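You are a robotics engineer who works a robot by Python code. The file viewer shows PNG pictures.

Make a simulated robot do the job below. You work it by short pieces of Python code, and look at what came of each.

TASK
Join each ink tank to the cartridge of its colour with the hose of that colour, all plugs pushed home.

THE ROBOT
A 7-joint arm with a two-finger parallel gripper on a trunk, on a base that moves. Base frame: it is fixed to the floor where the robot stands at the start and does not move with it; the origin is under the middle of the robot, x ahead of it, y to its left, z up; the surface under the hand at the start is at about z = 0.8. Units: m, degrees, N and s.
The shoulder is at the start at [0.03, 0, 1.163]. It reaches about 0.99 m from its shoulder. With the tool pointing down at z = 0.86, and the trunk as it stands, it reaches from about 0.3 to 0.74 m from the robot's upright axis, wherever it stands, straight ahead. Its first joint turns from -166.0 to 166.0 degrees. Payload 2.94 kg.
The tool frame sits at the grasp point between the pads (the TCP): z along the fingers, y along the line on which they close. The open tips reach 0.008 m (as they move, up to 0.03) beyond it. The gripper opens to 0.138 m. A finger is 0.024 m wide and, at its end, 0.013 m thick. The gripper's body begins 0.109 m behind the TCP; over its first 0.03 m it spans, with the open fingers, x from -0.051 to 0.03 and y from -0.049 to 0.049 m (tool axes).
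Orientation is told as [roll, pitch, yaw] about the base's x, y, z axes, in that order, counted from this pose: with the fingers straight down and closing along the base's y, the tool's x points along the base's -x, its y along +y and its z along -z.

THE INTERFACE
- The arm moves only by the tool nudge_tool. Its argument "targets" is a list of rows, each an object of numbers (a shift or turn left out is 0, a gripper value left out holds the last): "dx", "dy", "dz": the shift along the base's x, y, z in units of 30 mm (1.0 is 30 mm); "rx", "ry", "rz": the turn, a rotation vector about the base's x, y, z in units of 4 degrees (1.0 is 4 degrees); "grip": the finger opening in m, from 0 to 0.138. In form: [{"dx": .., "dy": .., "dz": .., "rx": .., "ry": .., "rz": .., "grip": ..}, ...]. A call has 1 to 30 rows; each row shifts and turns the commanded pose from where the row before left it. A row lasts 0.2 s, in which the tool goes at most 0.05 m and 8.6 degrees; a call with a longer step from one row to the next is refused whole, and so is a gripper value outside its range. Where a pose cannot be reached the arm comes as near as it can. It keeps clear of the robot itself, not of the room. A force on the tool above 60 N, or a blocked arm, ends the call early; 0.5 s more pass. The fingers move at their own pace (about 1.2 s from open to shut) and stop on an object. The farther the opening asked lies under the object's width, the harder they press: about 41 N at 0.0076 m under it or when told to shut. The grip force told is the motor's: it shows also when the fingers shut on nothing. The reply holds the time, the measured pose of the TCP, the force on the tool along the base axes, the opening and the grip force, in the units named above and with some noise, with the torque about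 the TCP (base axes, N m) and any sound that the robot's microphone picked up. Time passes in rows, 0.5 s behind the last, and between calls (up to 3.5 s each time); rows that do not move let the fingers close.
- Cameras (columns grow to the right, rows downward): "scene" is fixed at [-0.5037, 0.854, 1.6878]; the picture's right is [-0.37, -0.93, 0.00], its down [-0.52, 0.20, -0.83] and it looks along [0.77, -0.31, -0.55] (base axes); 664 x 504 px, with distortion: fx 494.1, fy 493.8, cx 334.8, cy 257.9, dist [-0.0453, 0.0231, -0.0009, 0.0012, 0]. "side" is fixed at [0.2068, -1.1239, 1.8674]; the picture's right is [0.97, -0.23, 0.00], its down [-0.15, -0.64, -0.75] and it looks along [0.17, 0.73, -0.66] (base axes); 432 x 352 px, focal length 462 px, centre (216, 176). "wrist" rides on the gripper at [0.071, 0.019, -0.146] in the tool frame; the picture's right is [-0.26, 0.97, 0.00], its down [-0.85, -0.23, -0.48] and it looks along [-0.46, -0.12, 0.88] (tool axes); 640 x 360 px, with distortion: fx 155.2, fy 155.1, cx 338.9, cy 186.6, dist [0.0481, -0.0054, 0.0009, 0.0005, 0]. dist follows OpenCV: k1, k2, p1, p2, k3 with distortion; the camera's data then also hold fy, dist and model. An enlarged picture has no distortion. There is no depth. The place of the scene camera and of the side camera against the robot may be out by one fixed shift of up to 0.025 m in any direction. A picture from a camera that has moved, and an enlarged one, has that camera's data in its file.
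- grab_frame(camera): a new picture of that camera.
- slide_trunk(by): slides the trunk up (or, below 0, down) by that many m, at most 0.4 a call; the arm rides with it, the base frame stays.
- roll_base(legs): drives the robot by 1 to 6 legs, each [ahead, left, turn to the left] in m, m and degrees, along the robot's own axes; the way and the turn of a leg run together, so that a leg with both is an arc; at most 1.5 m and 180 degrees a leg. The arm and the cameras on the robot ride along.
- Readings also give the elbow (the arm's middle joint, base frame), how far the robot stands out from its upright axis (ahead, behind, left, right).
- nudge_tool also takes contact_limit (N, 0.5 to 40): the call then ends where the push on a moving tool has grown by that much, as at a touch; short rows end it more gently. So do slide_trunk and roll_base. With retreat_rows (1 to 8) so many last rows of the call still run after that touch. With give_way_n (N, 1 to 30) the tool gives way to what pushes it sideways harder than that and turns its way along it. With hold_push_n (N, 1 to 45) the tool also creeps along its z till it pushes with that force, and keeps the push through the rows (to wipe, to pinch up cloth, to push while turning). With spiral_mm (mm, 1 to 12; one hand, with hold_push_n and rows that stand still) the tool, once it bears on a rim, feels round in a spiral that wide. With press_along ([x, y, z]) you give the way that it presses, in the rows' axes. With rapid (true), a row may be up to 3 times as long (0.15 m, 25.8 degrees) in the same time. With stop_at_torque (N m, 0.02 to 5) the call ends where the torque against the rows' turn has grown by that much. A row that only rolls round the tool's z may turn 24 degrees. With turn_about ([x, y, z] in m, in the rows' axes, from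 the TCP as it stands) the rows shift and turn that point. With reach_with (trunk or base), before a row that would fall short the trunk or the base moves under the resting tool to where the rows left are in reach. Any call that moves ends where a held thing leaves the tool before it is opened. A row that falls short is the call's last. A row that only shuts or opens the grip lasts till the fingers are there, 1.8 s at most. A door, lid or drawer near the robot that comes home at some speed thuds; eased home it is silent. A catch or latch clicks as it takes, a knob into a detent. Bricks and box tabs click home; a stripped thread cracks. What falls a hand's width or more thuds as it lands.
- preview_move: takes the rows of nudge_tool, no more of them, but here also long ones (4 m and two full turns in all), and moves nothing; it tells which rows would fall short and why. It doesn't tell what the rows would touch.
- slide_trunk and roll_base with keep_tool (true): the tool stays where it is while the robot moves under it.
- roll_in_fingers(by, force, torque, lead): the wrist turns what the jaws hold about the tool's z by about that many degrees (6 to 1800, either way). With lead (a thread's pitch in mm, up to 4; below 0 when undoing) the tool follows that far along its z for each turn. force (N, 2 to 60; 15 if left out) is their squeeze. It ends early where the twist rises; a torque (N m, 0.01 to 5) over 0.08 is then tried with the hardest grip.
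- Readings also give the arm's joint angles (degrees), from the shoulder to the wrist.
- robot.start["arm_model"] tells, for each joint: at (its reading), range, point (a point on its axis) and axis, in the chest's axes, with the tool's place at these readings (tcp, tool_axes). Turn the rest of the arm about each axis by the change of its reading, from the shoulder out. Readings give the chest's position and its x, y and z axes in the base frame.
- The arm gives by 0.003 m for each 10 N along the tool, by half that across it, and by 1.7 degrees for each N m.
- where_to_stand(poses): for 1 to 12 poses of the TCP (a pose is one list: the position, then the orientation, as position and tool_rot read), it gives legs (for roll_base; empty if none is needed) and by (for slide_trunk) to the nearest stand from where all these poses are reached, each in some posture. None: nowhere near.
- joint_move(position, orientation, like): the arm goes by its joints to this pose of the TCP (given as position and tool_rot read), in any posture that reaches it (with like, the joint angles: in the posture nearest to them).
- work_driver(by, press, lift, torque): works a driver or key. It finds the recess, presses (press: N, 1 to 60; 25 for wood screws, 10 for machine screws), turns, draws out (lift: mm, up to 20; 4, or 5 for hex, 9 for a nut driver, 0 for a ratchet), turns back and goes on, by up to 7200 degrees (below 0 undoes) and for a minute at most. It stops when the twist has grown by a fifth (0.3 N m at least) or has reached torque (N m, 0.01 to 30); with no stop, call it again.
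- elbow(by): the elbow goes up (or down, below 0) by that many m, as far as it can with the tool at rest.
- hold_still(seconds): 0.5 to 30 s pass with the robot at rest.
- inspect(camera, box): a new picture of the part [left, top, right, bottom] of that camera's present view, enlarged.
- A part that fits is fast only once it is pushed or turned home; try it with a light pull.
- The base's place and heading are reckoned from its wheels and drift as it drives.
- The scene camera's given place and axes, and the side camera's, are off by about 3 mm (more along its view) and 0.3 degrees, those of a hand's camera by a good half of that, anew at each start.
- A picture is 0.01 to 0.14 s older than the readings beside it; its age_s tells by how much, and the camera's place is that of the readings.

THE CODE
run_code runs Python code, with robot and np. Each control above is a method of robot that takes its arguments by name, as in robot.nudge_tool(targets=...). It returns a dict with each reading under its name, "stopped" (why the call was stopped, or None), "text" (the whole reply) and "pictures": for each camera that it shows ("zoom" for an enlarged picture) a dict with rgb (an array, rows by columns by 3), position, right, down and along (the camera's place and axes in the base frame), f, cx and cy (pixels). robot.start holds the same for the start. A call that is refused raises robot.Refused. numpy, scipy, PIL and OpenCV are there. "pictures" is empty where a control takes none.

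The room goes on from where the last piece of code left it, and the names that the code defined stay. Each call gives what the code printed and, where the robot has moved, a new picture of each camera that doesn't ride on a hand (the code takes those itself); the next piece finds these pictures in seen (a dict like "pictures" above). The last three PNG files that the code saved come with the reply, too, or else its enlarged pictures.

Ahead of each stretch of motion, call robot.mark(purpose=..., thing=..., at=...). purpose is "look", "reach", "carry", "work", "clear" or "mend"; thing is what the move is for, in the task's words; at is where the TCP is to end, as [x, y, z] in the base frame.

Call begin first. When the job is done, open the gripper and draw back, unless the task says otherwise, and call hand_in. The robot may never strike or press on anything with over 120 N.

Request:
begin()

```text
The code runs in /workdir/runs/start0.
t: 0.0
position: [0.4295, -0.1898, 1.1181]
tool_rot: [0.1, 0.0, 0.0]
force: [0.4, -0.3, 0.3]
torque: [-0.02, 0.04, -0.03]
width: 0.1378
grip_force: 0.1
joint angles: [28.0, 12.4, 3.2, 102.6, -0.8, 65.1, -24.6]
elbow: [0.1272, -0.0486, 1.5073]
trunk travel left (down, up): [-0.383, 0.071]
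robot x, y, heading: [-0.0018, -0.0011, 0.0]
stands out: [0.481, 0.283, 0.283, 0.283]
chest position: [0.0002, 0.0002, 1.1623]
chest axes: [[1.0, 0.0, 0.0], [0.0, 1.0, 0.0], [0.0, 0.0, 1.0]]
at 0 s; pictures: scene, side
```

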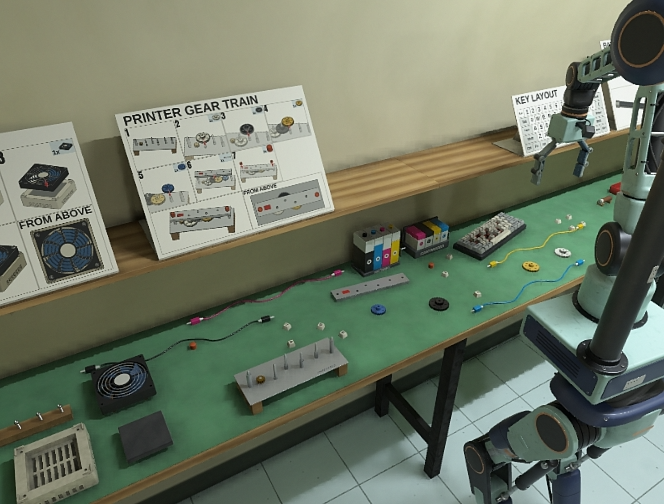

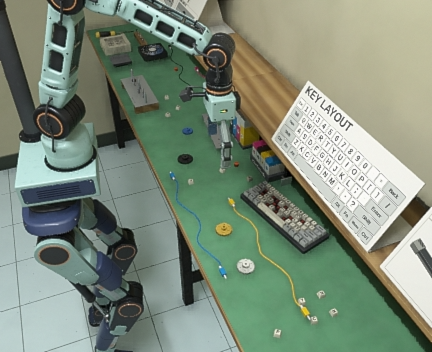

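```python
print(robot.start.keys())
print(robot.start['arm_model'])
from PIL import Image
r=robot.inspect(camera='scene',box=[340,200,470,290])
print(r['text']); z=r['pictures']['zoom']; print({k:(v if k!='rgb' else v.shape) for k,v in z.items()})
r2=robot.grab_frame(camera='wrist')
print(r2['text'], r2['pictures'].keys())
w=r2['pictures']['wrist']; print({k:(v if k!='rgb' else v.shape) for k,v in w.items()})
Image.fromarray(z['rgb']).save('a.png')
Image.fromarray(w['rgb']).resize((1280,720),Image.LANCZOS).save('b.png')
r=robot.inspect(camera='side',box=[190,100,300,190])
Image.fromarray(r['pictures']['zoom']['rgb']).save('c.png')
```

```text
dict_keys(['stopped', 'text', 't', 'position', 'tool_rot', 'force', 'torque', 'width', 'grip_force', 'joint angles', 'elbow', 'trunk travel left (down, up)', 'robot x, y, heading', 'stands out', 'chest position', 'chest axes', 'pictures', 'arm_model'])
{'at': [28.04, 12.38, 3.17, 102.58, -0.75, 65.05, -24.63], 'range': [[-164.0, 164.0], [-84.0, 118.0], [-147.0, 147.0], [2.0, 147.0], [-164.0, 164.0], [-115.0, 115.0], [-172.0, 172.0]], 'point': [[0.03, 0.0, -0.14], [0.03, 0.0, 0.0], [0.0505, -0.0109, 0.1055], [0.1285, -0.0503, 0.3443], [0.2337, -0.099, 0.3281], [0.4299, -0.189, 0.2277], [0.4299, -0.189, 0.1577]], 'axis': [[0.0, 0.0, -1.0], [0.47, 0.8827, 0.0], [0.1893, -0.1008, 0.9767], [0.4217, 0.9067, 0.0118], [0.8242, -0.3778, -0.4218], [0.4167, 0.909, 0.0], [0.0, 0.0, -1.0]], 'slides': [False, False, False, False, False, False, False], 'tcp': [0.4299, -0.189, -0.0443], 'tool_axes': [[-1.0, 0.0, 0.0], [0.0, 1.0, 0.0], [0.0, 0.0, -1.0]]}
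5.09 times; it has an f, cx and cy of its own
{'position': array([-0.5037,  0.854 ,  1.6878]), 'right': array([-0.367 , -0.9302,  0.    ]), 'down': array([-0.5151,  0.2032, -0.8327]), 'along': array([ 0.7746, -0.3056, -0.5537]), 'f': 2516.3, 'cx': -26.6, 'cy': 317.8, 'age_s': 0.037, 'rgb': (504, 664, 3)}
taken dict_keys(['wrist'])
{'position': array([ 0.3591, -0.1683,  1.2646]), 'right': array([ 2.612e-01,  9.653e-01, -3.000e-04]), 'down': array([ 0.848 , -0.2293,  0.4779]), 'along': array([ 0.4612, -0.1251, -0.8784]), 'f': 155.2, 'cx': 338.9, 'cy': 186.6, 'fy': 155.1, 'dist': array([ 0.0481, -0.0054,  0.0009,  0.0005,  0.    ]), 'model': 'radial', 'age_s': 0.036, 'rgb': (360, 640, 3)}
at 0 s; pictures: a.png, b.png, c.png
```

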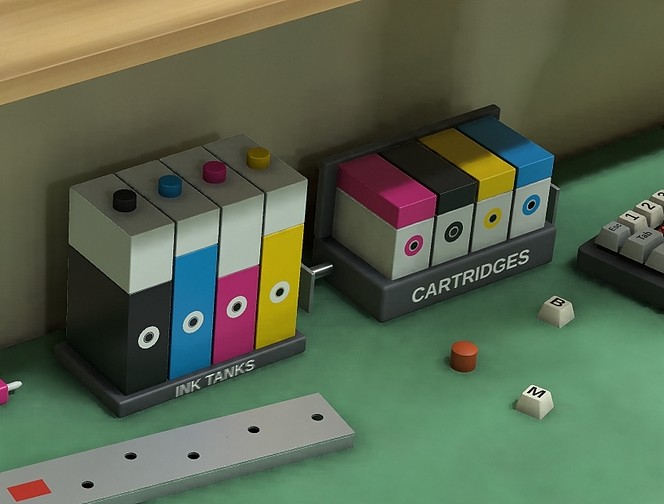

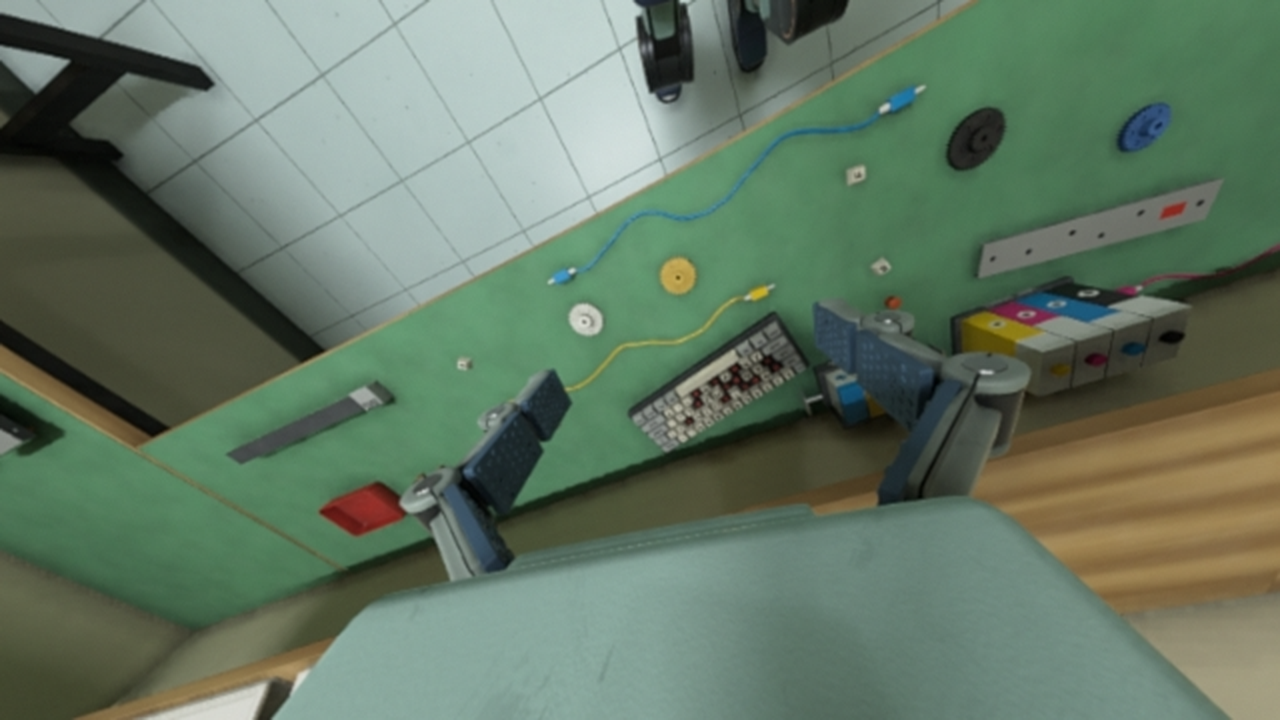

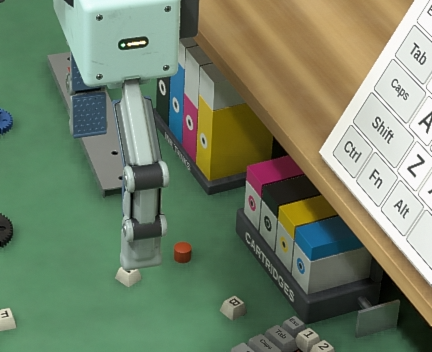

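```python
import cv2, numpy as np
from PIL import Image
np.set_printoptions(precision=4,suppress=True)
Z={}
def zoom(cam,box,name,scale=1.5):
    p=robot.inspect(camera=cam,box=box)['pictures']['zoom']
    Z[name]=p
    im=Image.fromarray(p['rgb'])
    if scale!=1: im=im.resize((int(im.width*scale),int(im.height*scale)),Image.LANCZOS)
    im.save(name+'.png'); p['scale']=scale
    return p
def ray(p,u,v):
    if 'dist' in p and p['dist'] is not None:
        K=np.array([[p['f'],0,p['cx']],[0,p.get('fy',p['f']),p['cy']],[0,0,1]])
        x,y=cv2.undistortPointsIter(np.array([[[u,v]]],float),K,np.array(p['dist'],float),None,None,(3,100,1e-9))[0,0]
    else:
        x=(u-p['cx'])/p['f']; y=(v-p['cy'])/p.get('fy',p['f'])
    d=np.array(p['along'])+x*np.array(p['right'])+y*np.array(p['down'])
    return np.array(p['position']),d/np.linalg.norm(d)
def proj(p,X):
    X=np.array(X,float)-np.array(p['position'])
    c=np.array([X@p['right'],X@p['down'],X@p['along']])
    x,y=c[0]/c[2],c[1]/c[2]
    if 'dist' in p and p['dist'] is not None:
        k1,k2,p1,p2,k3=p['dist']; r2=x*x+y*y; k=1+k1*r2+k2*r2*r2+k3*r2**3
        x,y=x*k+2*p1*x*y+p2*(r2+2*x*x), y*k+p1*(r2+2*y*y)+2*p2*x*y
    return np.array([p['cx']+p['f']*x,p['cy']+p.get('fy',p['f'])*y])
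def onz(p,u,v,z):
    o,d=ray(p,u,v); return o+d*(z-o[2])/d[2]
def tri(*rays):
    A=np.zeros((3,3));b=np.zeros(3)
    for o,d in rays:
        M=np.eye(3)-np.outer(d,d);A+=M;b+=M@o
    X=np.linalg.solve(A,b)
    return X,[float(np.linalg.norm((np.eye(3)-np.outer(d,d))@(X-o))) for o,d in rays]
zoom('scene',[170,250,350,350],'s_mag')
zoom('scene',[70,290,290,400],'s_blk')
zoom('scene',[460,200,600,320],'s_yb')
W0=w
```

```text
at 0 s; pictures: s_mag.png, s_blk.png, s_yb.png
```

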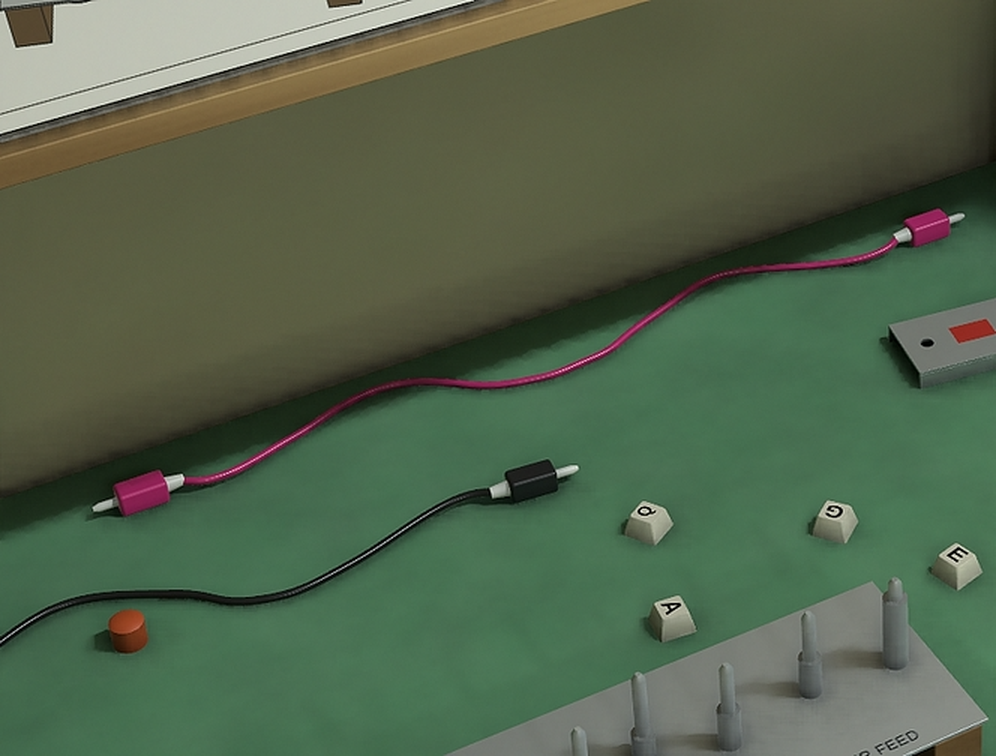

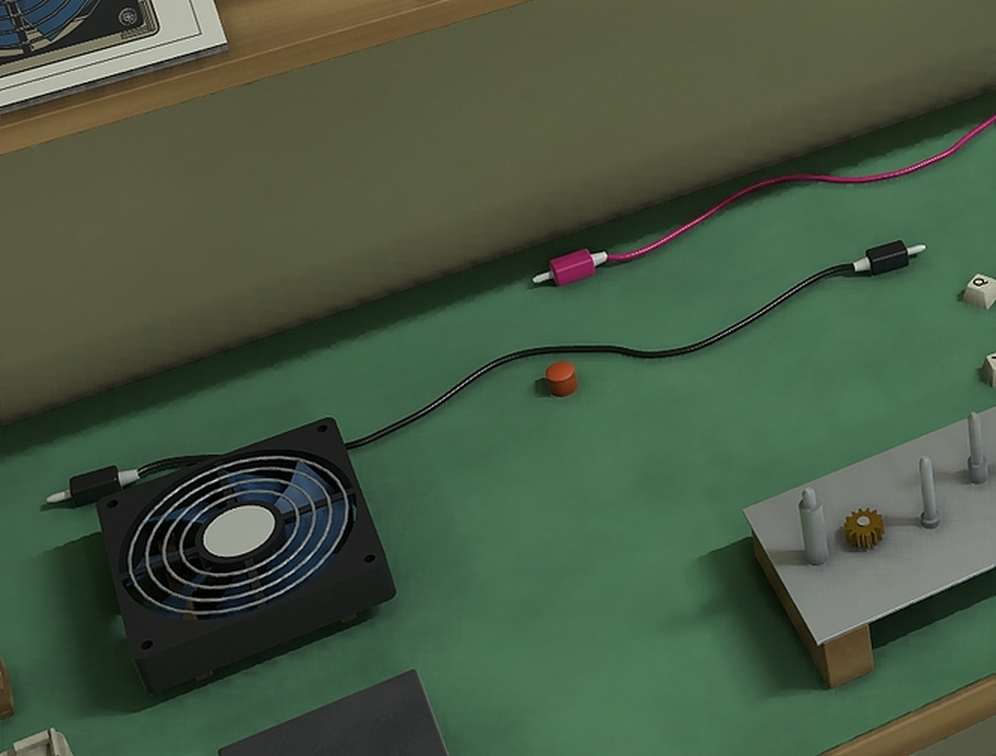

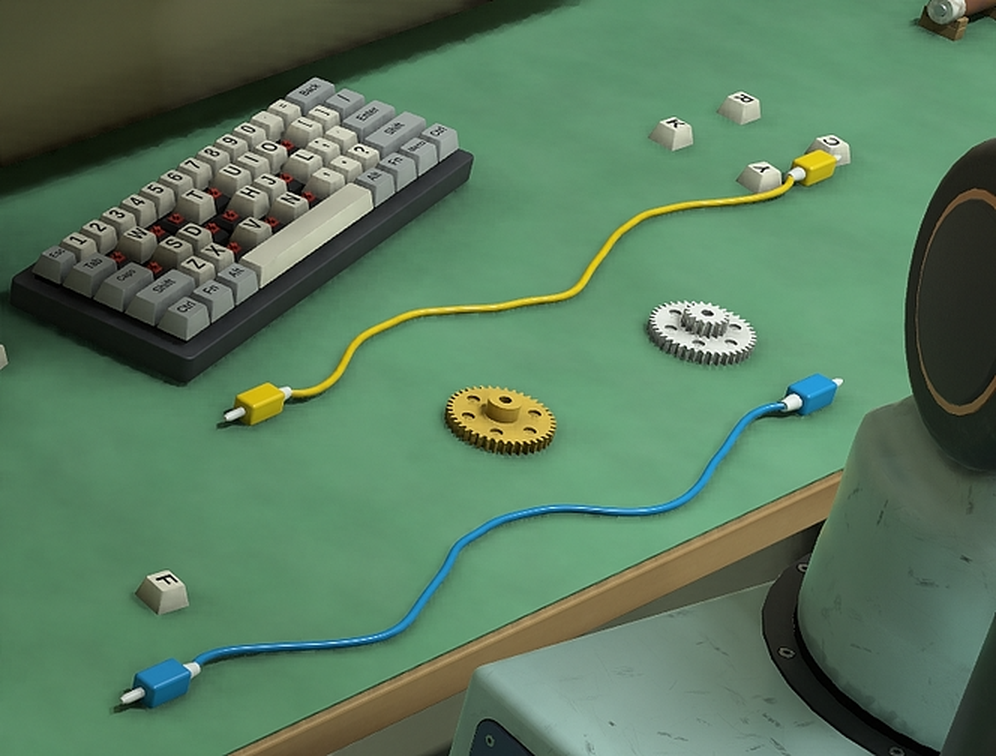

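```python
zoom('side',[195,110,295,190],'d_sock',2.5)
zoom('side',[155,160,335,340],'d_yb',2.5)
zoom('side',[85,10,235,140],'d_far',2.5)
```

```text
at 0 s; pictures: d_sock.png, d_yb.png, d_far.png
```

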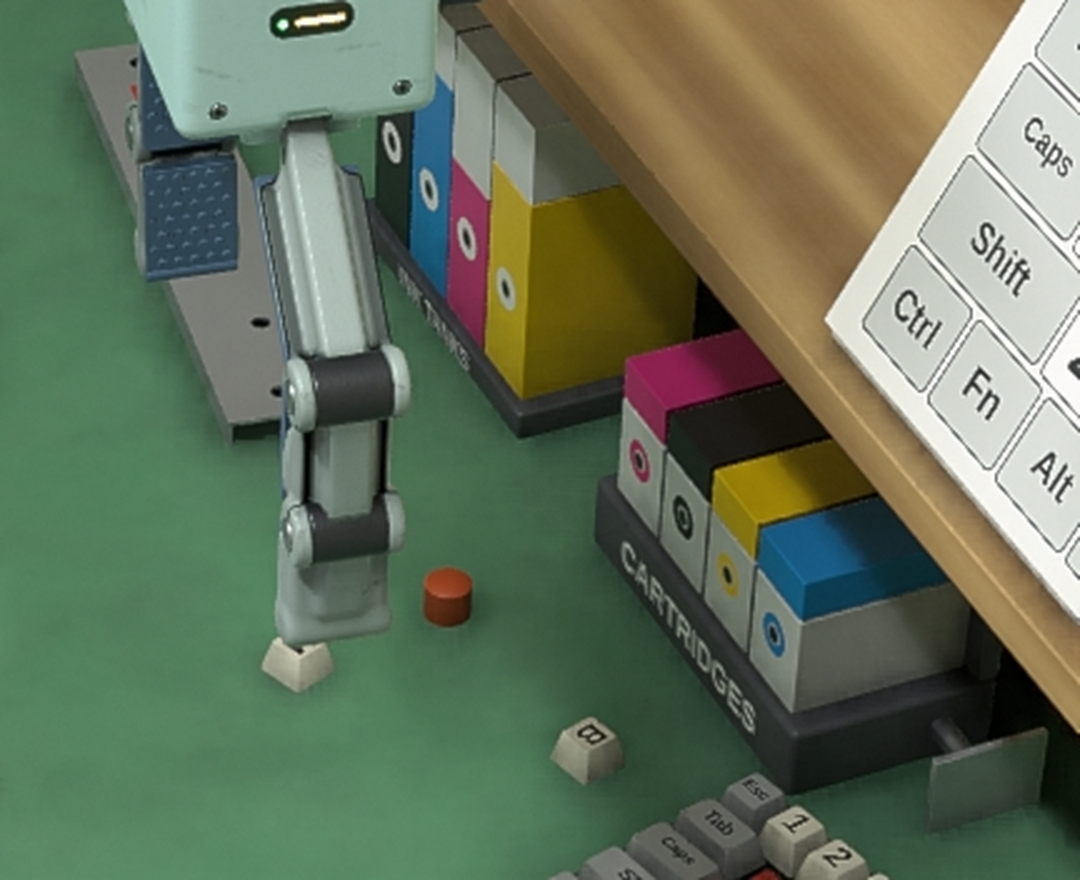

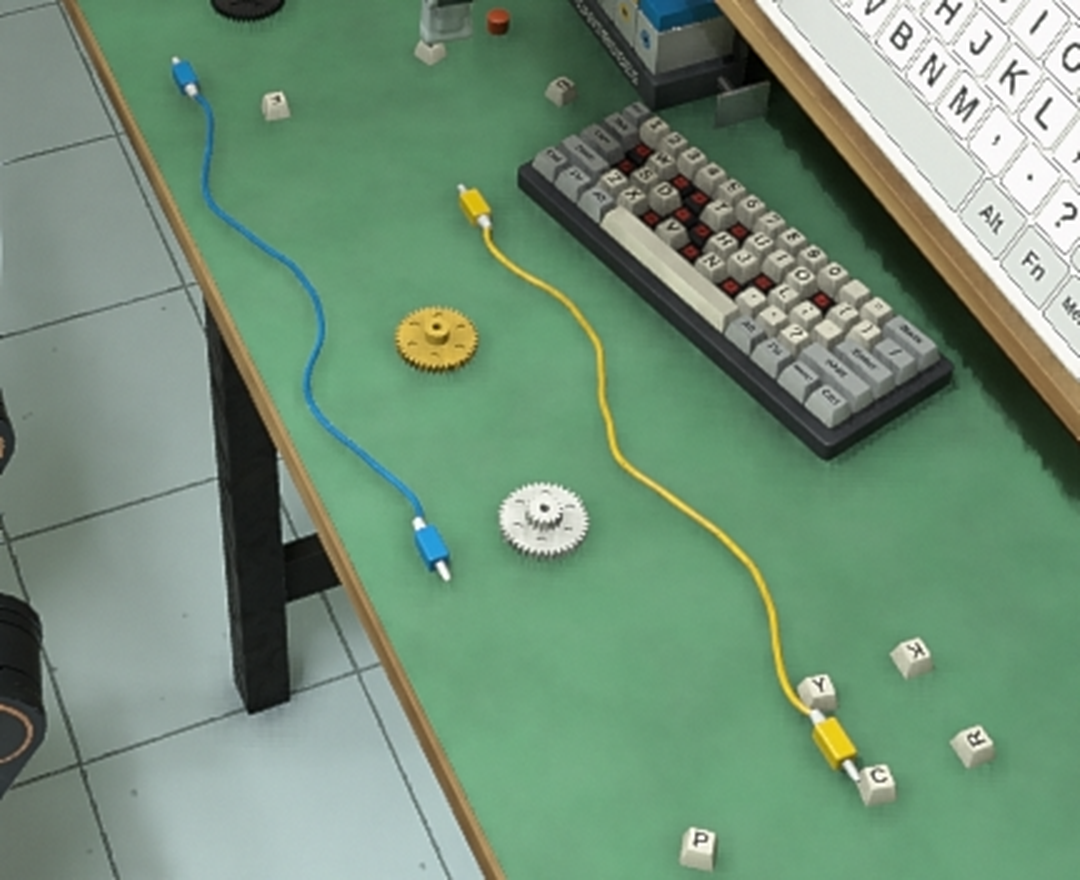

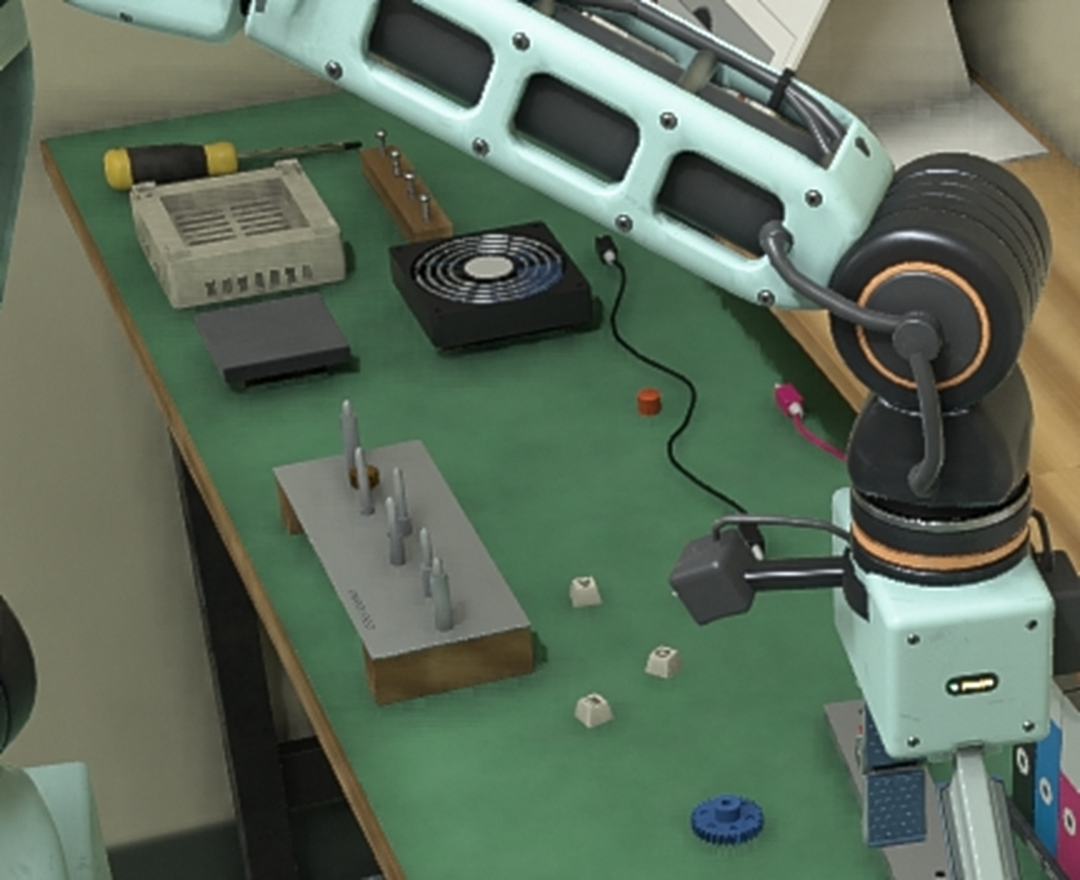

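```python
zoom('scene',[345,205,455,288],'s_sock',2)
zoom('scene',[300,100,664,380],'s_wide',2)
zoom('wrist',[400,100,620,224],'w_sock',2)
for k in Z: print(k,Z[k]['f'],Z[k]['cx'],Z[k]['cy'],Z[k]['rgb'].shape, Z[k]['along'])
```

```text
s_mag 1809.7 608.2 96.4 (504, 664, 3) [ 0.7746 -0.3056 -0.5537]
s_blk 1461.6 796.6 -9.4 (504, 664, 3) [ 0.7746 -0.3056 -0.5537]
s_yb 2054.4 -485.8 242.7 (504, 664, 3) [ 0.7746 -0.3056 -0.5537]
d_sock 1996.6 90.7 288.3 (352, 432, 3) [ 0.175   0.7312 -0.6594]
d_yb 903.8 159.3 31.3 (352, 432, 3) [ 0.175   0.7312 -0.6594]
d_far 1251.4 367.6 449.5 (352, 432, 3) [ 0.175   0.7312 -0.6594]
s_sock 2974.4 -61.3 320.6 (504, 664, 3) [ 0.7746 -0.3056 -0.5537]
s_wide 875.3 66.8 283.9 (504, 664, 3) [ 0.7746 -0.3056 -0.5537]
w_sock 455.9 -145.5 249.7 (358, 640, 3) [ 0.4612 -0.1251 -0.8784]
at 0 s; pictures: s_sock.png, s_wide.png, w_sock.png
```

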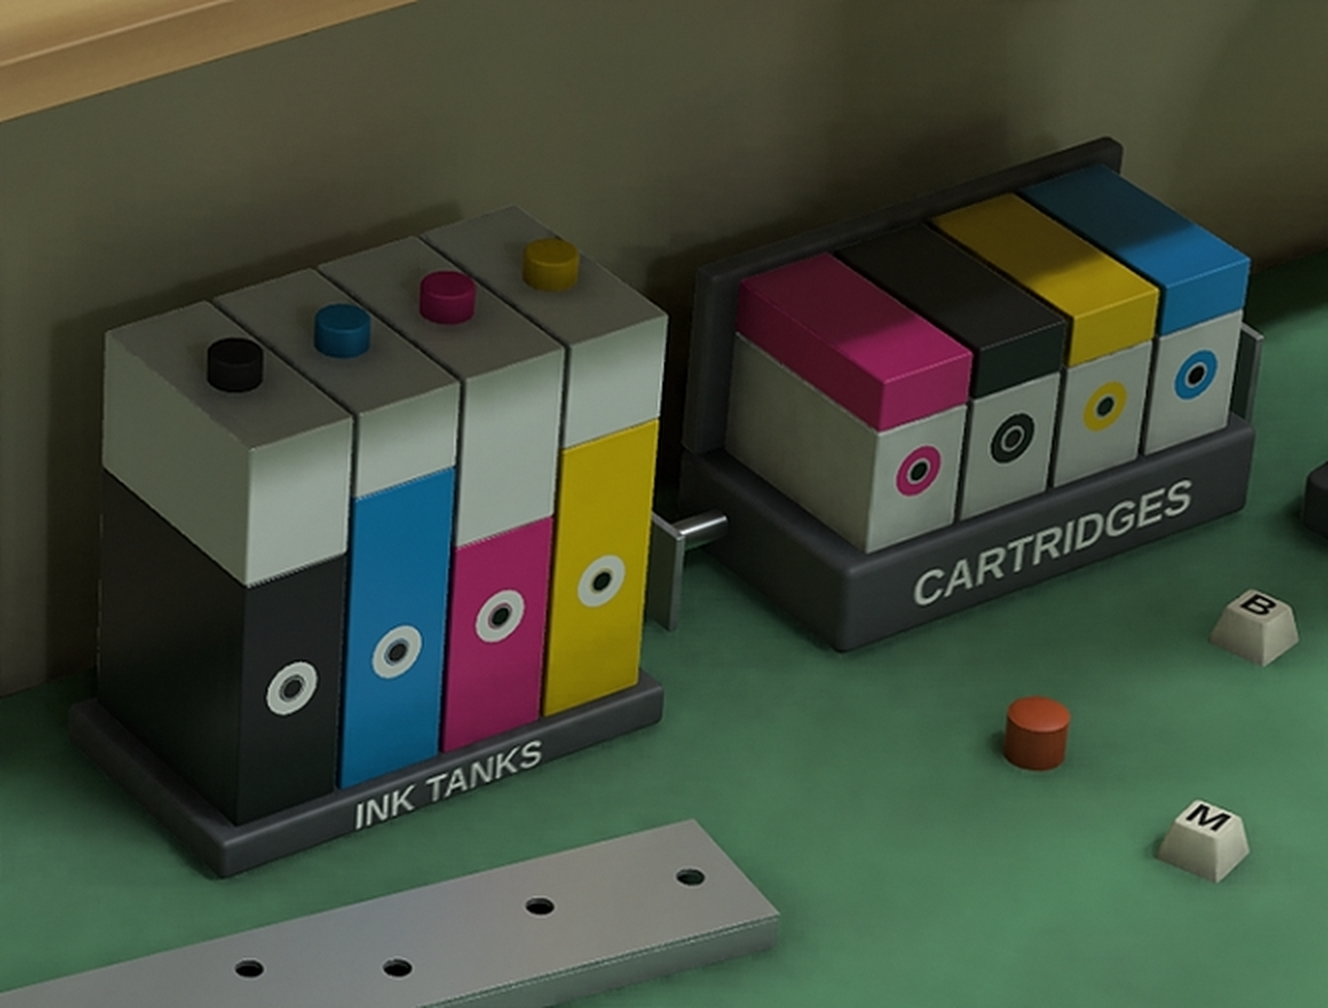

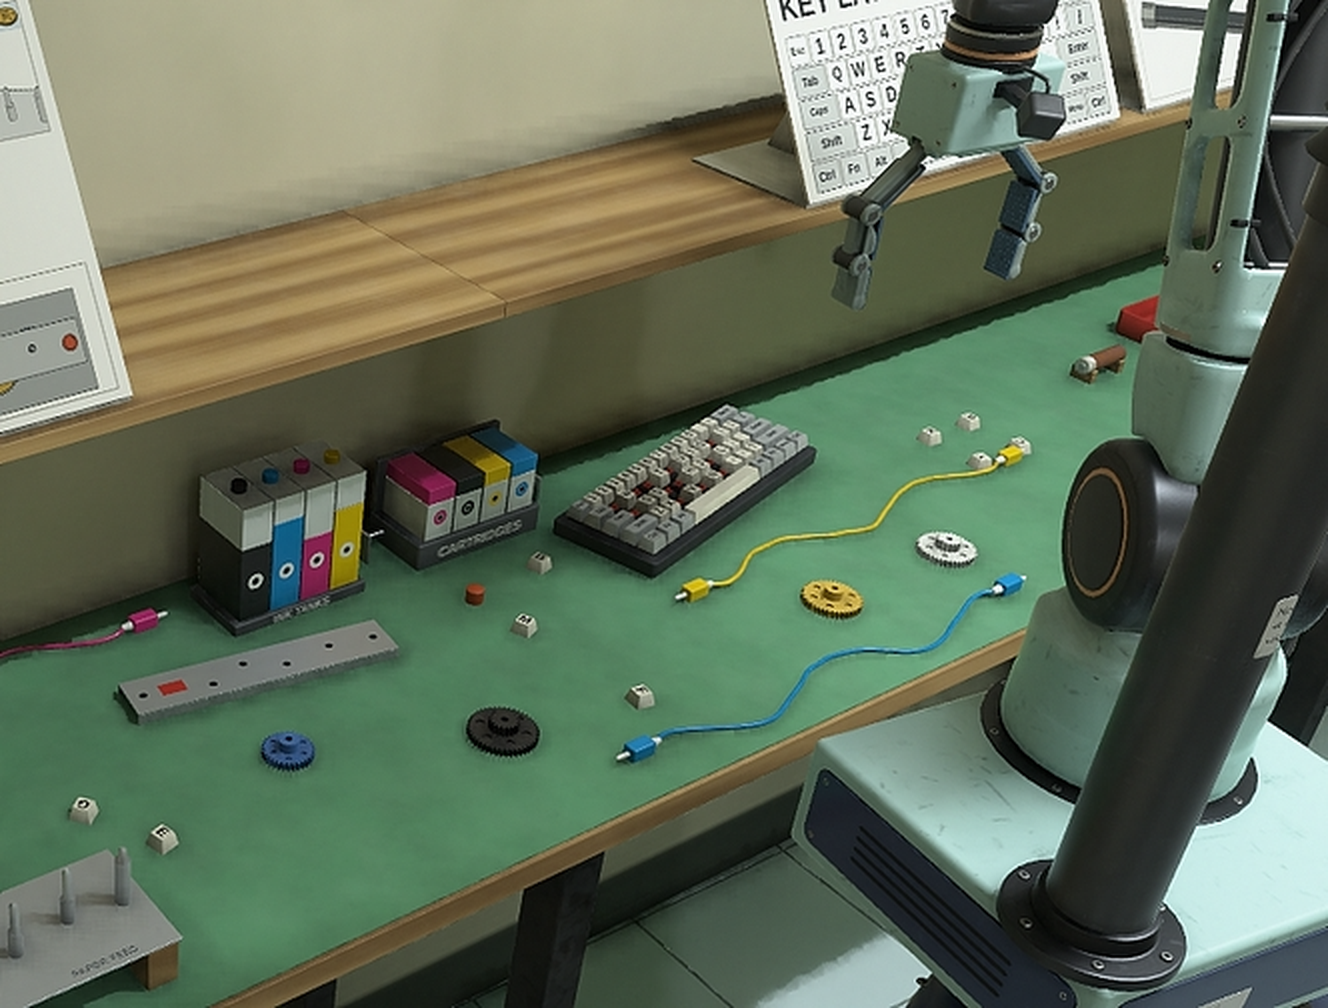

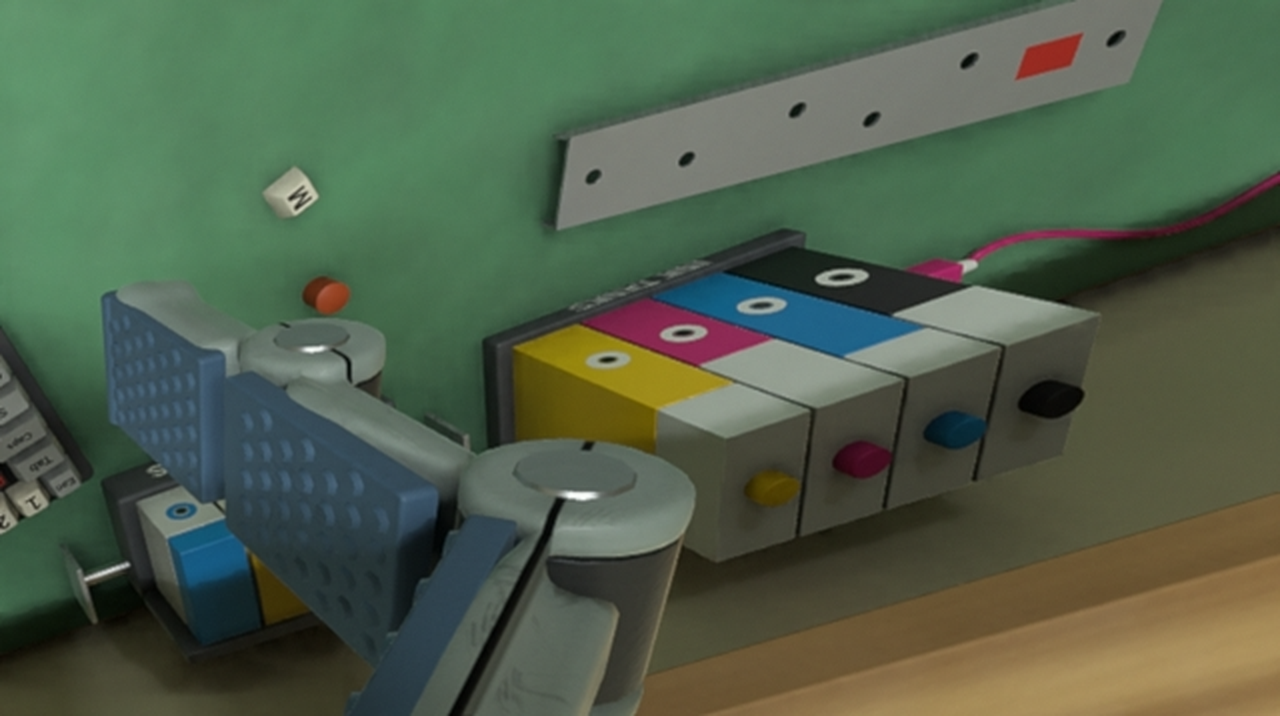

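```python
def R(name,U,V):
    p=Z[name]; s=p['scale']; return ray(p,U/s,V/s)
def P(name,X): return proj(Z[name],X)*Z[name]['scale']
def OZ(name,U,V,z):
    o,d=R(name,U,V); return o+d*(z-o[2])/d[2]
W0['scale']=2; Z['w0']=W0
obs={
'tK':[('s_sock',292,688),('d_sock',391,142),('w_sock',842,277)],
'tC':[('s_sock',397,652),('d_sock',429,190),('w_sock',761,305)],
'tM':[('s_sock',500,616),('d_sock',467,239),('w_sock',683,333)],
'tY':[('s_sock',601,581),('d_sock',506,289),('w_sock',608,359)],
'cM':[('s_sock',918,470),('d_sock',639,461)],
'cK':[('s_sock',1012,438),('d_sock',683,517)],
'cY':[('s_sock',1104,406),('d_sock',728,575)],
'cC':[('s_sock',1196,374),('d_sock',773,634),('w_sock',181,511)],
'redtop':[('s_sock',1038,713),('d_sock',448,582),('w_sock',332,297)],
'hole1':[('s_sock',690,877),('d_sock',277,391),('w_sock',593,176)],
'hole2':[('s_sock',540,906),('d_sock',260,322),('w_sock',686,159)],
'gY':[('s_yb',507,400),('d_yb',436,326),('w0',678,277)],
'gW':[('s_yb',708,313),('d_yb',544,508),('w0',585,321)],
'C1':[('s_yb',163,683),('d_yb',185,77),('w0',902,99)],
'C2':[('s_yb',812,394),('d_yb',432,546),('w0',562,276)],
'Y1':[('s_yb',260,403),('d_yb',474,206),('w0',759,293)],
'Y2':[('s_yb',814,167),('d_yb',834,742)],
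'M2':[('s_mag',141,493),('d_far',788,398)],
'K2':[('s_blk',95,486),('d_far',605,248)],
}
for k,v in obs.items():
    X,e=tri(*[R(*o) for o in v[:2]])
    s=f'{k} {X} {np.array(e)}'
    if len(v)>2:
        o,d=R(*v[2]); M=np.eye(3)-np.outer(d,d); s+=f' wrist miss {M@(o-X)}'
    print(s)
# shift estimate
A=[];b=[]
for k,v in obs.items():
    if len(v)>2:
        X,e=tri(*[R(*o) for o in v[:2]]);o,d=R(*v[2]); M=np.eye(3)-np.outer(d,d);A.append(M);b.append(M@(o-X))
A=np.vstack(A);b=np.hstack(b);sh=np.linalg.lstsq(A,b,rcond=None)[0];print(sh,(A@sh-b).reshape(-1,3))
```

```text
tK [0.6097 0.3012 0.8476] [0.0024 0.0024] wrist miss [-0.008   0.0041 -0.    ]
tC [0.6151 0.2694 0.8475] [0.0023 0.0023] wrist miss [-0.0082  0.0041 -0.0005]
tM [0.6202 0.2377 0.8476] [0.0024 0.0024] wrist miss [-0.0079  0.004  -0.0008]
tY [0.6254 0.2061 0.8477] [0.0023 0.0023] wrist miss [-0.008   0.0041 -0.0012]
cM [0.6417 0.1033 0.8483] [0.0024 0.0024]
cK [0.6469 0.0717 0.8484] [0.0023 0.0023]
cY [0.6521 0.04   0.8483] [0.0023 0.0023]
cC [0.6568 0.0083 0.8488] [0.0023 0.0023] wrist miss [-0.006   0.002  -0.0033]
redtop [0.5768 0.1007 0.8109] [0.0022 0.0022] wrist miss [-0.0085  0.0023 -0.0026]
hole1 [0.5476 0.2181 0.8086] [0.0025 0.0025] wrist miss [-0.0081  0.0026 -0.001 ]
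hole2 [0.5512 0.2585 0.8083] [0.0022 0.0022] wrist miss [-0.0086  0.0031 -0.0006]
gY [ 0.4554 -0.1917  0.8162] [0.0016 0.0016] wrist miss [-0.0089 -0.0001 -0.0017]
gW [ 0.4817 -0.3442  0.8163] [0.0019 0.0019] wrist miss [-0.0091  0.0001 -0.0023]
C1 [0.3422 0.091  0.806 ] [0.0014 0.0014] wrist miss [-0.0097  0.0019  0.0016]
C2 [ 0.4129 -0.3497  0.8079] [0.0011 0.0011] wrist miss [-0.0086 -0.0013 -0.0003]
Y1 [ 0.5089 -0.0844  0.8071] [0.0018 0.0018] wrist miss [-0.0071  0.0009 -0.002 ]
Y2 [ 0.5904 -0.5237  0.8082] [0.0016 0.0016]
M2 [0.5817 0.833  0.8028] [0.0023 0.0023]
K2 [0.495  1.0998 0.8012] [0.0029 0.0029]
[-0.0097  0.0005  0.0023] [[-0.     -0.0004 -0.0005]
 [ 0.0004 -0.0004 -0.0002]
 [ 0.0002 -0.0003 -0.0002]
 [ 0.0005 -0.0004 -0.    ]
 [-0.      0.0008  0.0003]
 [ 0.0008  0.0007  0.0007]
 [-0.0003  0.0005  0.0003]
 [ 0.0001  0.      0.0001]
 [-0.      0.0004 -0.    ]
 [ 0.0005 -0.0012  0.0006]
 [-0.     -0.0008 -0.0004]
 [-0.0008  0.0006 -0.0003]
 [-0.0012  0.0004 -0.0003]]
at 0 s; pictures: none, as the robot has not moved
```

```python
from scipy.optimize import least_squares
from scipy.spatial.transform import Rotation as Rot
yaw0=np.radians(9.15)
nB=np.array([np.cos(yaw0),np.sin(yaw0),0]); tB=np.array([-np.sin(yaw0),np.cos(yaw0),0]); ez=np.array([0,0,1.])
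B=np.stack([nB,tB,ez],1)
def toB(X): return B.T@np.array(X,float)
def frB(X): return B@np.array(X,float)
def line2(o1,o2):
    rs=[]
    for o in (o1,o2):
        p,d=R(*o)
        if o[0][0]!='w': p=p+sh
        rs.append((toB(p)[[0,2]],toB(d)[[0,2]]))
    s=np.linalg.solve(np.stack([rs[0][1],-rs[1][1]],1),rs[1][0]-rs[0][0])
    return rs[0][0]+s[0]*rs[0][1]
print('shelf lower front edge',line2(('s_sock',0,122),('d_sock',1080,735)),line2(('s_sock',415,0),('d_sock',478,8)),line2(('s_sock',415,0),('w_sock',1280,493)))
print('shelf top front edge',line2(('s_wide',505,301),('d_sock',1080,700)))
print('table front',toB(OZ('s_wide',400,890,0.7977)+sh),toB(OZ('d_yb',300,450,0.7977)+sh))
print('wall',toB(OZ('s_mag',0,495,0.7977)+sh),toB(OZ('s_mag',990,165,0.7977)+sh))
for k,v in obs.items():
    X,e=tri(*[R(*o) for o in v[:2]]); print(k,toB(X+sh))
print('M1',toB(OZ('s_mag',927,226,0.8045)+sh),'K1',toB(OZ('s_mag',531,480,0.8045)+sh))
```

```text
shelf lower front edge [0.5269 1.1121] [0.5248 1.114 ] [0.5092 1.124 ]
shelf top front edge [0.5199 1.1314]
table front [0.3226 0.291  0.8   ] [ 0.299  -0.3064  0.8   ]
wall [0.7412 0.7914 0.8   ] [0.7385 0.2141 0.8   ]
tK [0.6404 0.2024 0.8499]
tC [0.6406 0.1702 0.8498]
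tM [0.6407 0.1381 0.8499]
tY [0.6407 0.1061 0.85  ]
cM [0.6405 0.0019 0.8507]
cK [ 0.6406 -0.0301  0.8507]
cY [ 0.6407 -0.0622  0.8507]
cC [ 0.6403 -0.0943  0.8511]
redtop [0.576  0.0097 0.8132]
hole1 [0.5658 0.1302 0.8109]
hole2 [0.5758 0.1696 0.8106]
gY [ 0.4097 -0.2597  0.8185]
gW [ 0.4114 -0.4144  0.8186]
C1 [0.3428 0.0375 0.8083]
C2 [ 0.3425 -0.4089  0.8102]
Y1 [ 0.4795 -0.1622  0.8094]
Y2 [ 0.4901 -0.6089  0.8105]
M2 [0.6973 0.7319 0.8051]
K2 [0.6541 1.0091 0.8035]
M1 [0.6962 0.2825 0.8068] K1 [0.6097 0.5631 0.8068]
at 0 s; pictures: none, as the robot has not moved
```

```python
def camof(name): return {'s':'scene','d':'side','w':'wrist'}[name[0]]
COR={'scene':(np.zeros(3),np.zeros(3)),'side':(np.zeros(3),np.zeros(3)),'wrist':(np.zeros(3),np.zeros(3))}
def fix(p,cam,C=None):
    dp,dr=(C or COR)[cam]; q=dict(p)
    A=np.stack([p['right'],p['down'],p['along']],1)
    if cam=='wrist':
        q['position']=p['position']+A@dp; A=A@Rot.from_rotvec(dr).as_matrix()
    else:
        q['position']=p['position']+dp; A=Rot.from_rotvec(dr).as_matrix()@A
    q['right'],q['down'],q['along']=A.T; return q
def R(name,U,V,C=None):
    p=fix(Z[name],camof(name),C); s=p['scale']; return ray(p,U/s,V/s)
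def P(name,X): return proj(fix(Z[name],camof(name)),X)*Z[name]['scale']
def mk(x): return {'scene':(x[0:3]+x[3:6],x[6:9]),'side':(x[0:3]+x[9:12],x[12:15]),'wrist':(x[15:18],x[18:21])}
def res(x):
    C=mk(x); out=[x[0:3]/0.014,x[3:6]/0.003,x[6:9]/0.004,x[9:12]/0.003,x[12:15]/0.004,x[15:18]/0.0015,x[18:21]/0.002]
    zs={}
    for k,v in obs.items():
        rs=[R(*o,C) for o in v]; X,_=tri(*rs); zs[k]=X[2]
        for o,d in rs: out.append((np.eye(3)-np.outer(d,d))@(X-o)/(0.001 if k[1] in '12' else 0.0004))
    a=np.array([zs[k] for k in ['C1','C2','Y1','Y2','M2','K2']]); out.append((a-a.mean())/0.001)
    a=np.array([zs[k] for k in zs if k[0] in 'tc']); out.append((a-a.mean())/0.0003)
    return np.hstack(out)
sol=least_squares(res,np.zeros(21),x_scale=0.003); COR=mk(sol.x); print(sol.cost,COR)
PT={}
for k,v in obs.items():
    X,e=tri(*[R(*o) for o in v]); PT[k]=X; print(k,toB(X),np.array(e))
def ortho(pics,n0,n1,t0,t1,z=0.803,res=0.001,grid=True):
    # picture: up = +n, left = +t
    ns=np.arange(n1,n0,-res); ts=np.arange(t1,t0,-res)
    T,N=np.meshgrid(ts,ns); X=np.stack([N,T,np.full_like(N,z)],-1)@B.T
    out=np.zeros(N.shape+(3,),np.uint8)
    for p in pics:
        D=X-p['position']; c=D@p['along']; x=D@p['right']/c; y=D@p['down']/c
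        if p.get('dist') is not None:
            k1,k2,p1,p2,k3=p['dist']; r2=x*x+y*y; k=1+k1*r2+k2*r2*r2; c=np.where(r2<6,c,-1)
            x,y=x*k+2*p1*x*y+p2*(r2+2*x*x), y*k+p1*(r2+2*y*y)+2*p2*x*y
        u=(p['cx']+p['f']*x-0.5).astype(np.float32); v=(p['cy']+p.get('fy',p['f'])*y-0.5).astype(np.float32)
        h,w_=p['rgb'].shape[:2]; m=(u>1)&(u<w_-2)&(v>1)&(v<h-2)&(c>0)
        out[m]=cv2.remap(p['rgb'],u,v,cv2.INTER_CUBIC)[m]
    if grid:
        for n in np.arange(np.ceil(n0*10)/10,n1,0.1):
            y=int(round((n1-n)/res)); out[y:y+1,::4]=255; cv2.putText(out,f'{n:.1f}',(2,y-2),0,0.45,(255,255,255),1)
        for t in np.arange(np.ceil(t0*10)/10,t1,0.1):
            x=int(round((t1-t)/res)); out[::4,x:x+1]=255; cv2.putText(out,f'{t:.1f}',(x+2,12),0,0.45,(255,255,255),1)
    return out
def tiles(cam,boxes): return [fix(robot.inspect(camera=cam,box=b)['pictures']['zoom'],cam) for b in boxes]
SB=[[0,300,220,470],[150,270,370,440],[280,220,480,372],[420,180,620,332]]
T0=tiles('scene',SB)
a=ortho(T0,0.26,0.78,0.1,1.15,res=0.0008); b=ortho(T0,0.26,0.78,-0.7,0.35,res=0.0008)
Image.fromarray(np.vstack([a[:,:1310],b[:,:1310]])).save('map.png')
zoom('side',[280,285,345,335],'d_y2',2.5)
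zoom('wrist',[425,32,480,66],'w_c1',1.5)
```

```text
10.798631744857131 {'scene': (array([-0.0083, -0.0049, -0.0011]), array([ 0.0016, -0.0002, -0.0002])), 'side': (array([-0.0094, -0.0049, -0.0007]), array([ 0.0034, -0.0018,  0.0012])), 'wrist': (array([0.0001, 0.0001, 0.    ]), array([ 0.0001, -0.0013, -0.0009]))}
tK [0.6392 0.2011 0.8506] [0.0001 0.0002 0.0003]
tC [0.6393 0.169  0.8503] [0.0001 0.0002 0.0002]
tM [0.6395 0.1369 0.8503] [0.0001 0.0001 0.0002]
tY [0.6395 0.105  0.8503] [0.0001 0.0003 0.0003]
cM [0.6397 0.0008 0.8504] [0.0001 0.0001]
cK [ 0.6398 -0.0312  0.8503] [0.0001 0.0001]
cY [ 0.64   -0.0633  0.8502] [0. 0.]
cC [ 0.6397 -0.0954  0.8505] [0.0001 0.0001 0.0002]
redtop [0.575  0.0085 0.8128] [0.0003 0.0003 0.0006]
hole1 [0.5651 0.1288 0.811 ] [0.0003 0.0005 0.0004]
hole2 [0.5748 0.1683 0.811 ] [0.     0.0001 0.0002]
gY [ 0.4096 -0.2606  0.8169] [0.0002 0.0002 0.0002]
gW [ 0.4115 -0.415   0.8162] [0.0003 0.0002 0.0004]
C1 [0.3424 0.0371 0.808 ] [0.0006 0.0004 0.0007]
C2 [ 0.3429 -0.4105  0.8081] [0.0008 0.0006 0.0009]
Y1 [ 0.4798 -0.1632  0.8083] [0.0006 0.0005 0.0009]
Y2 [ 0.4906 -0.61    0.8077] [0.0002 0.0002]
M2 [0.6948 0.7289 0.8081] [0.0004 0.0004]
K2 [0.6509 1.0048 0.8078] [0.0002 0.0002]
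at 0 s; pictures: map.png, d_y2.png, w_c1.png
```

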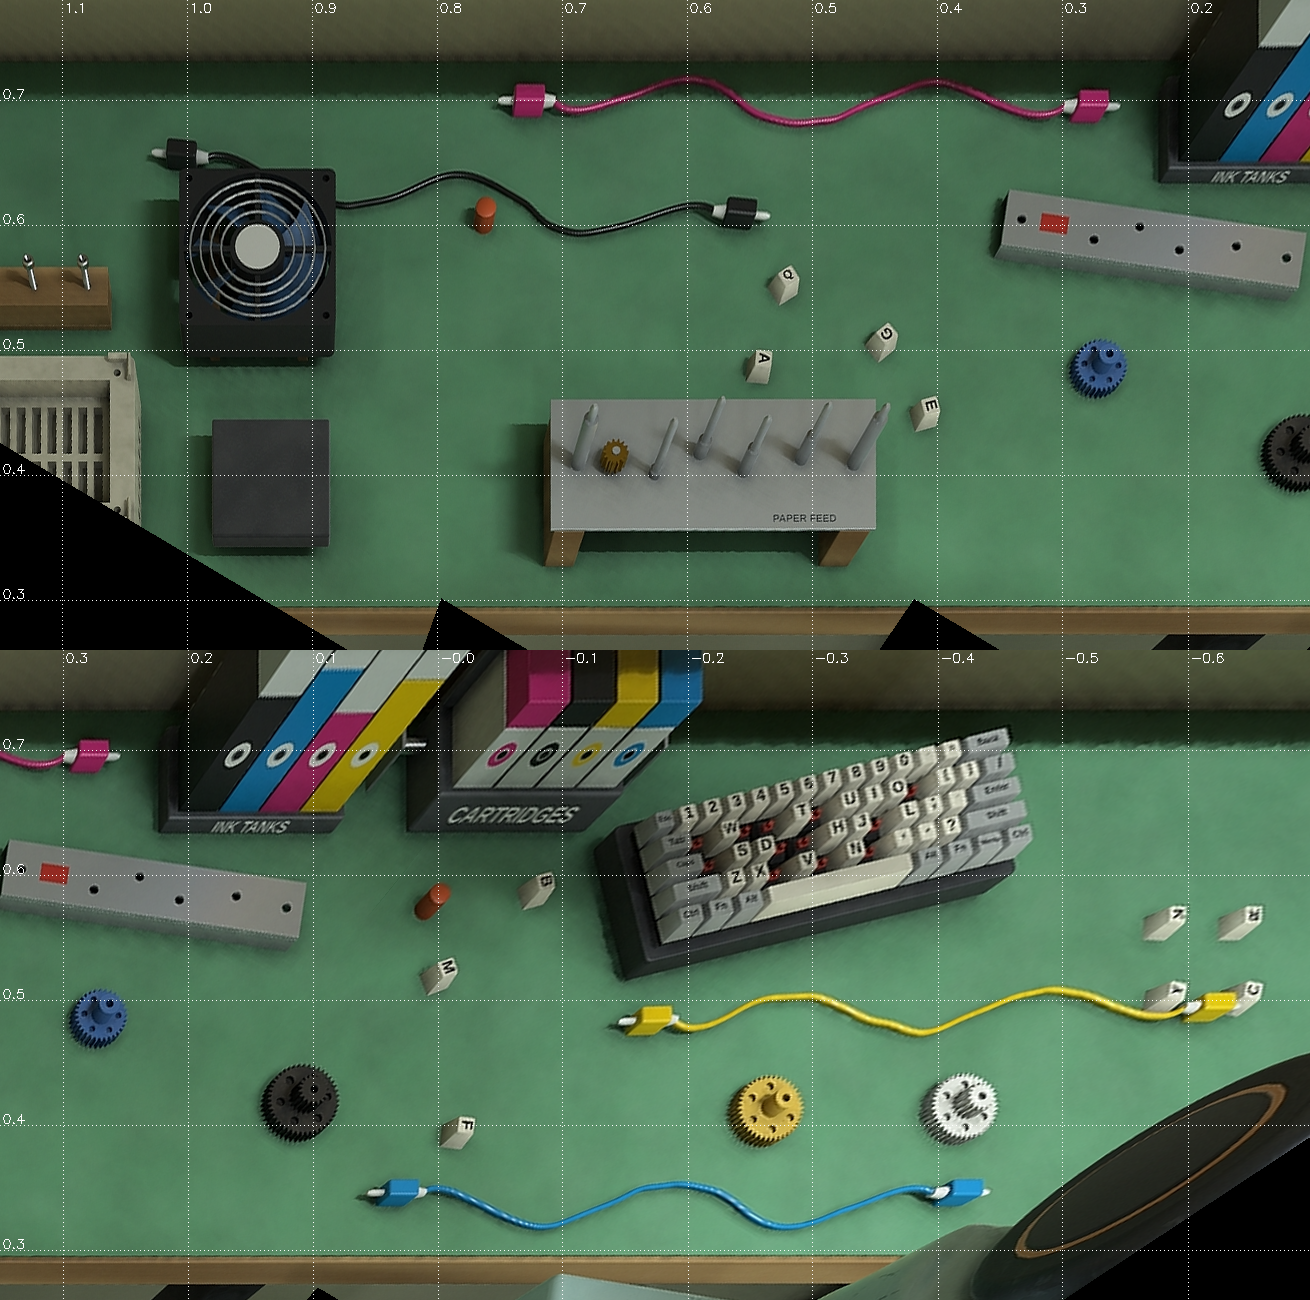

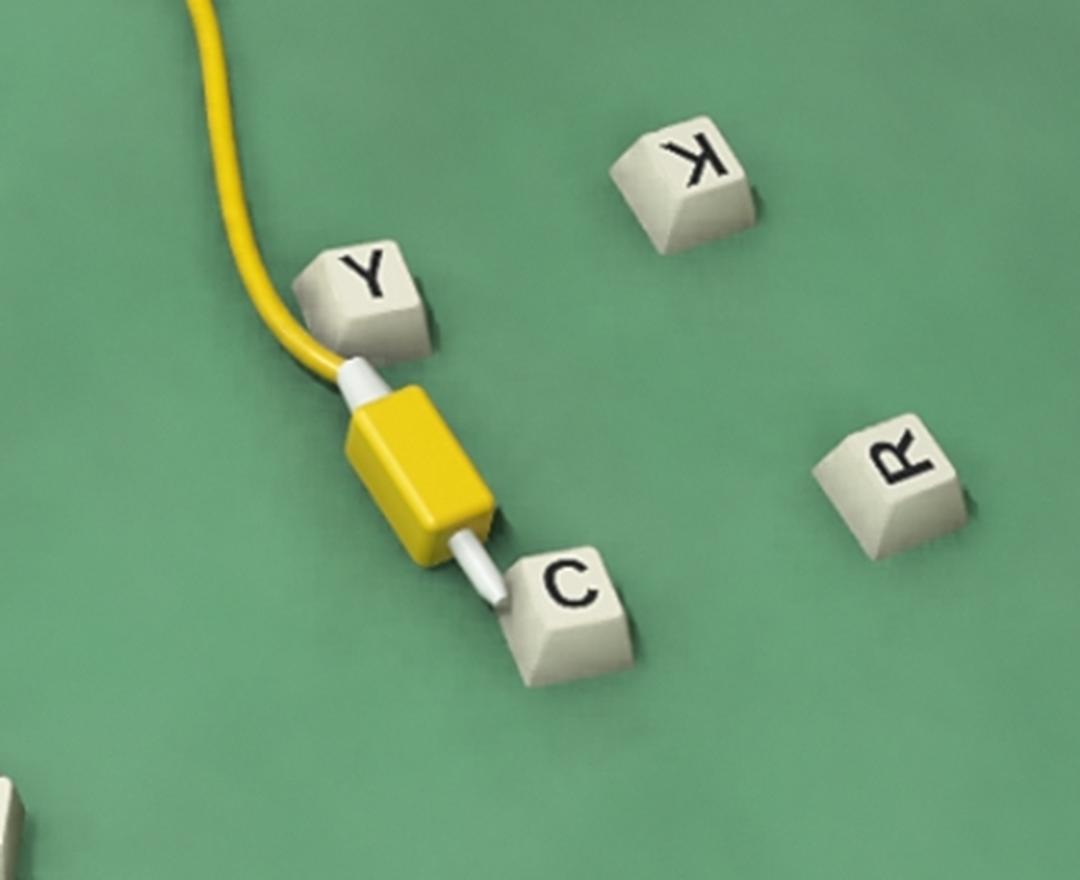

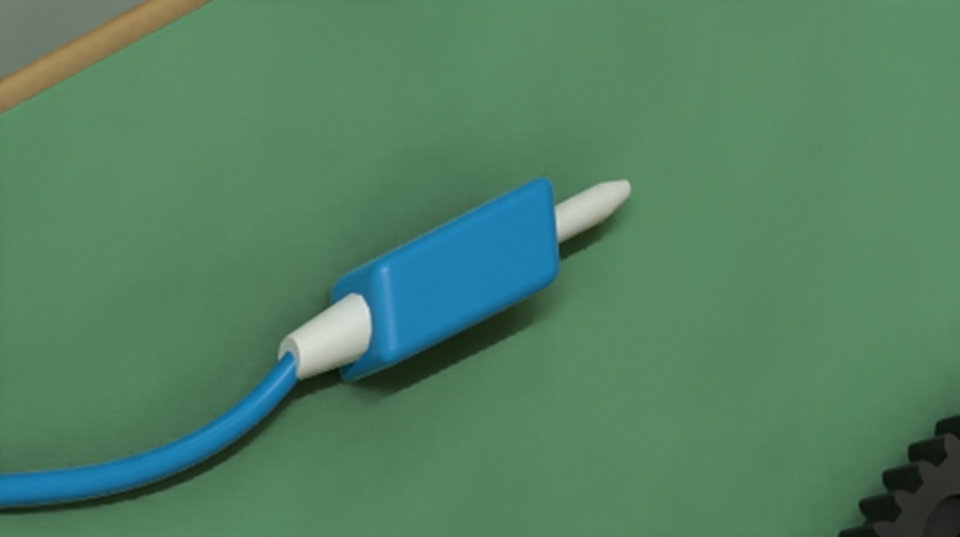

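```python
zoom('scene',[490,40,664,200],'s_hand',2)
zoom('side',[150,20,290,185],'d_hand',3)
zoom('side',[0,0,260,352],'d_rob',2.5)
```

```text
at 0 s; pictures: s_hand.png, d_hand.png, d_rob.png
```

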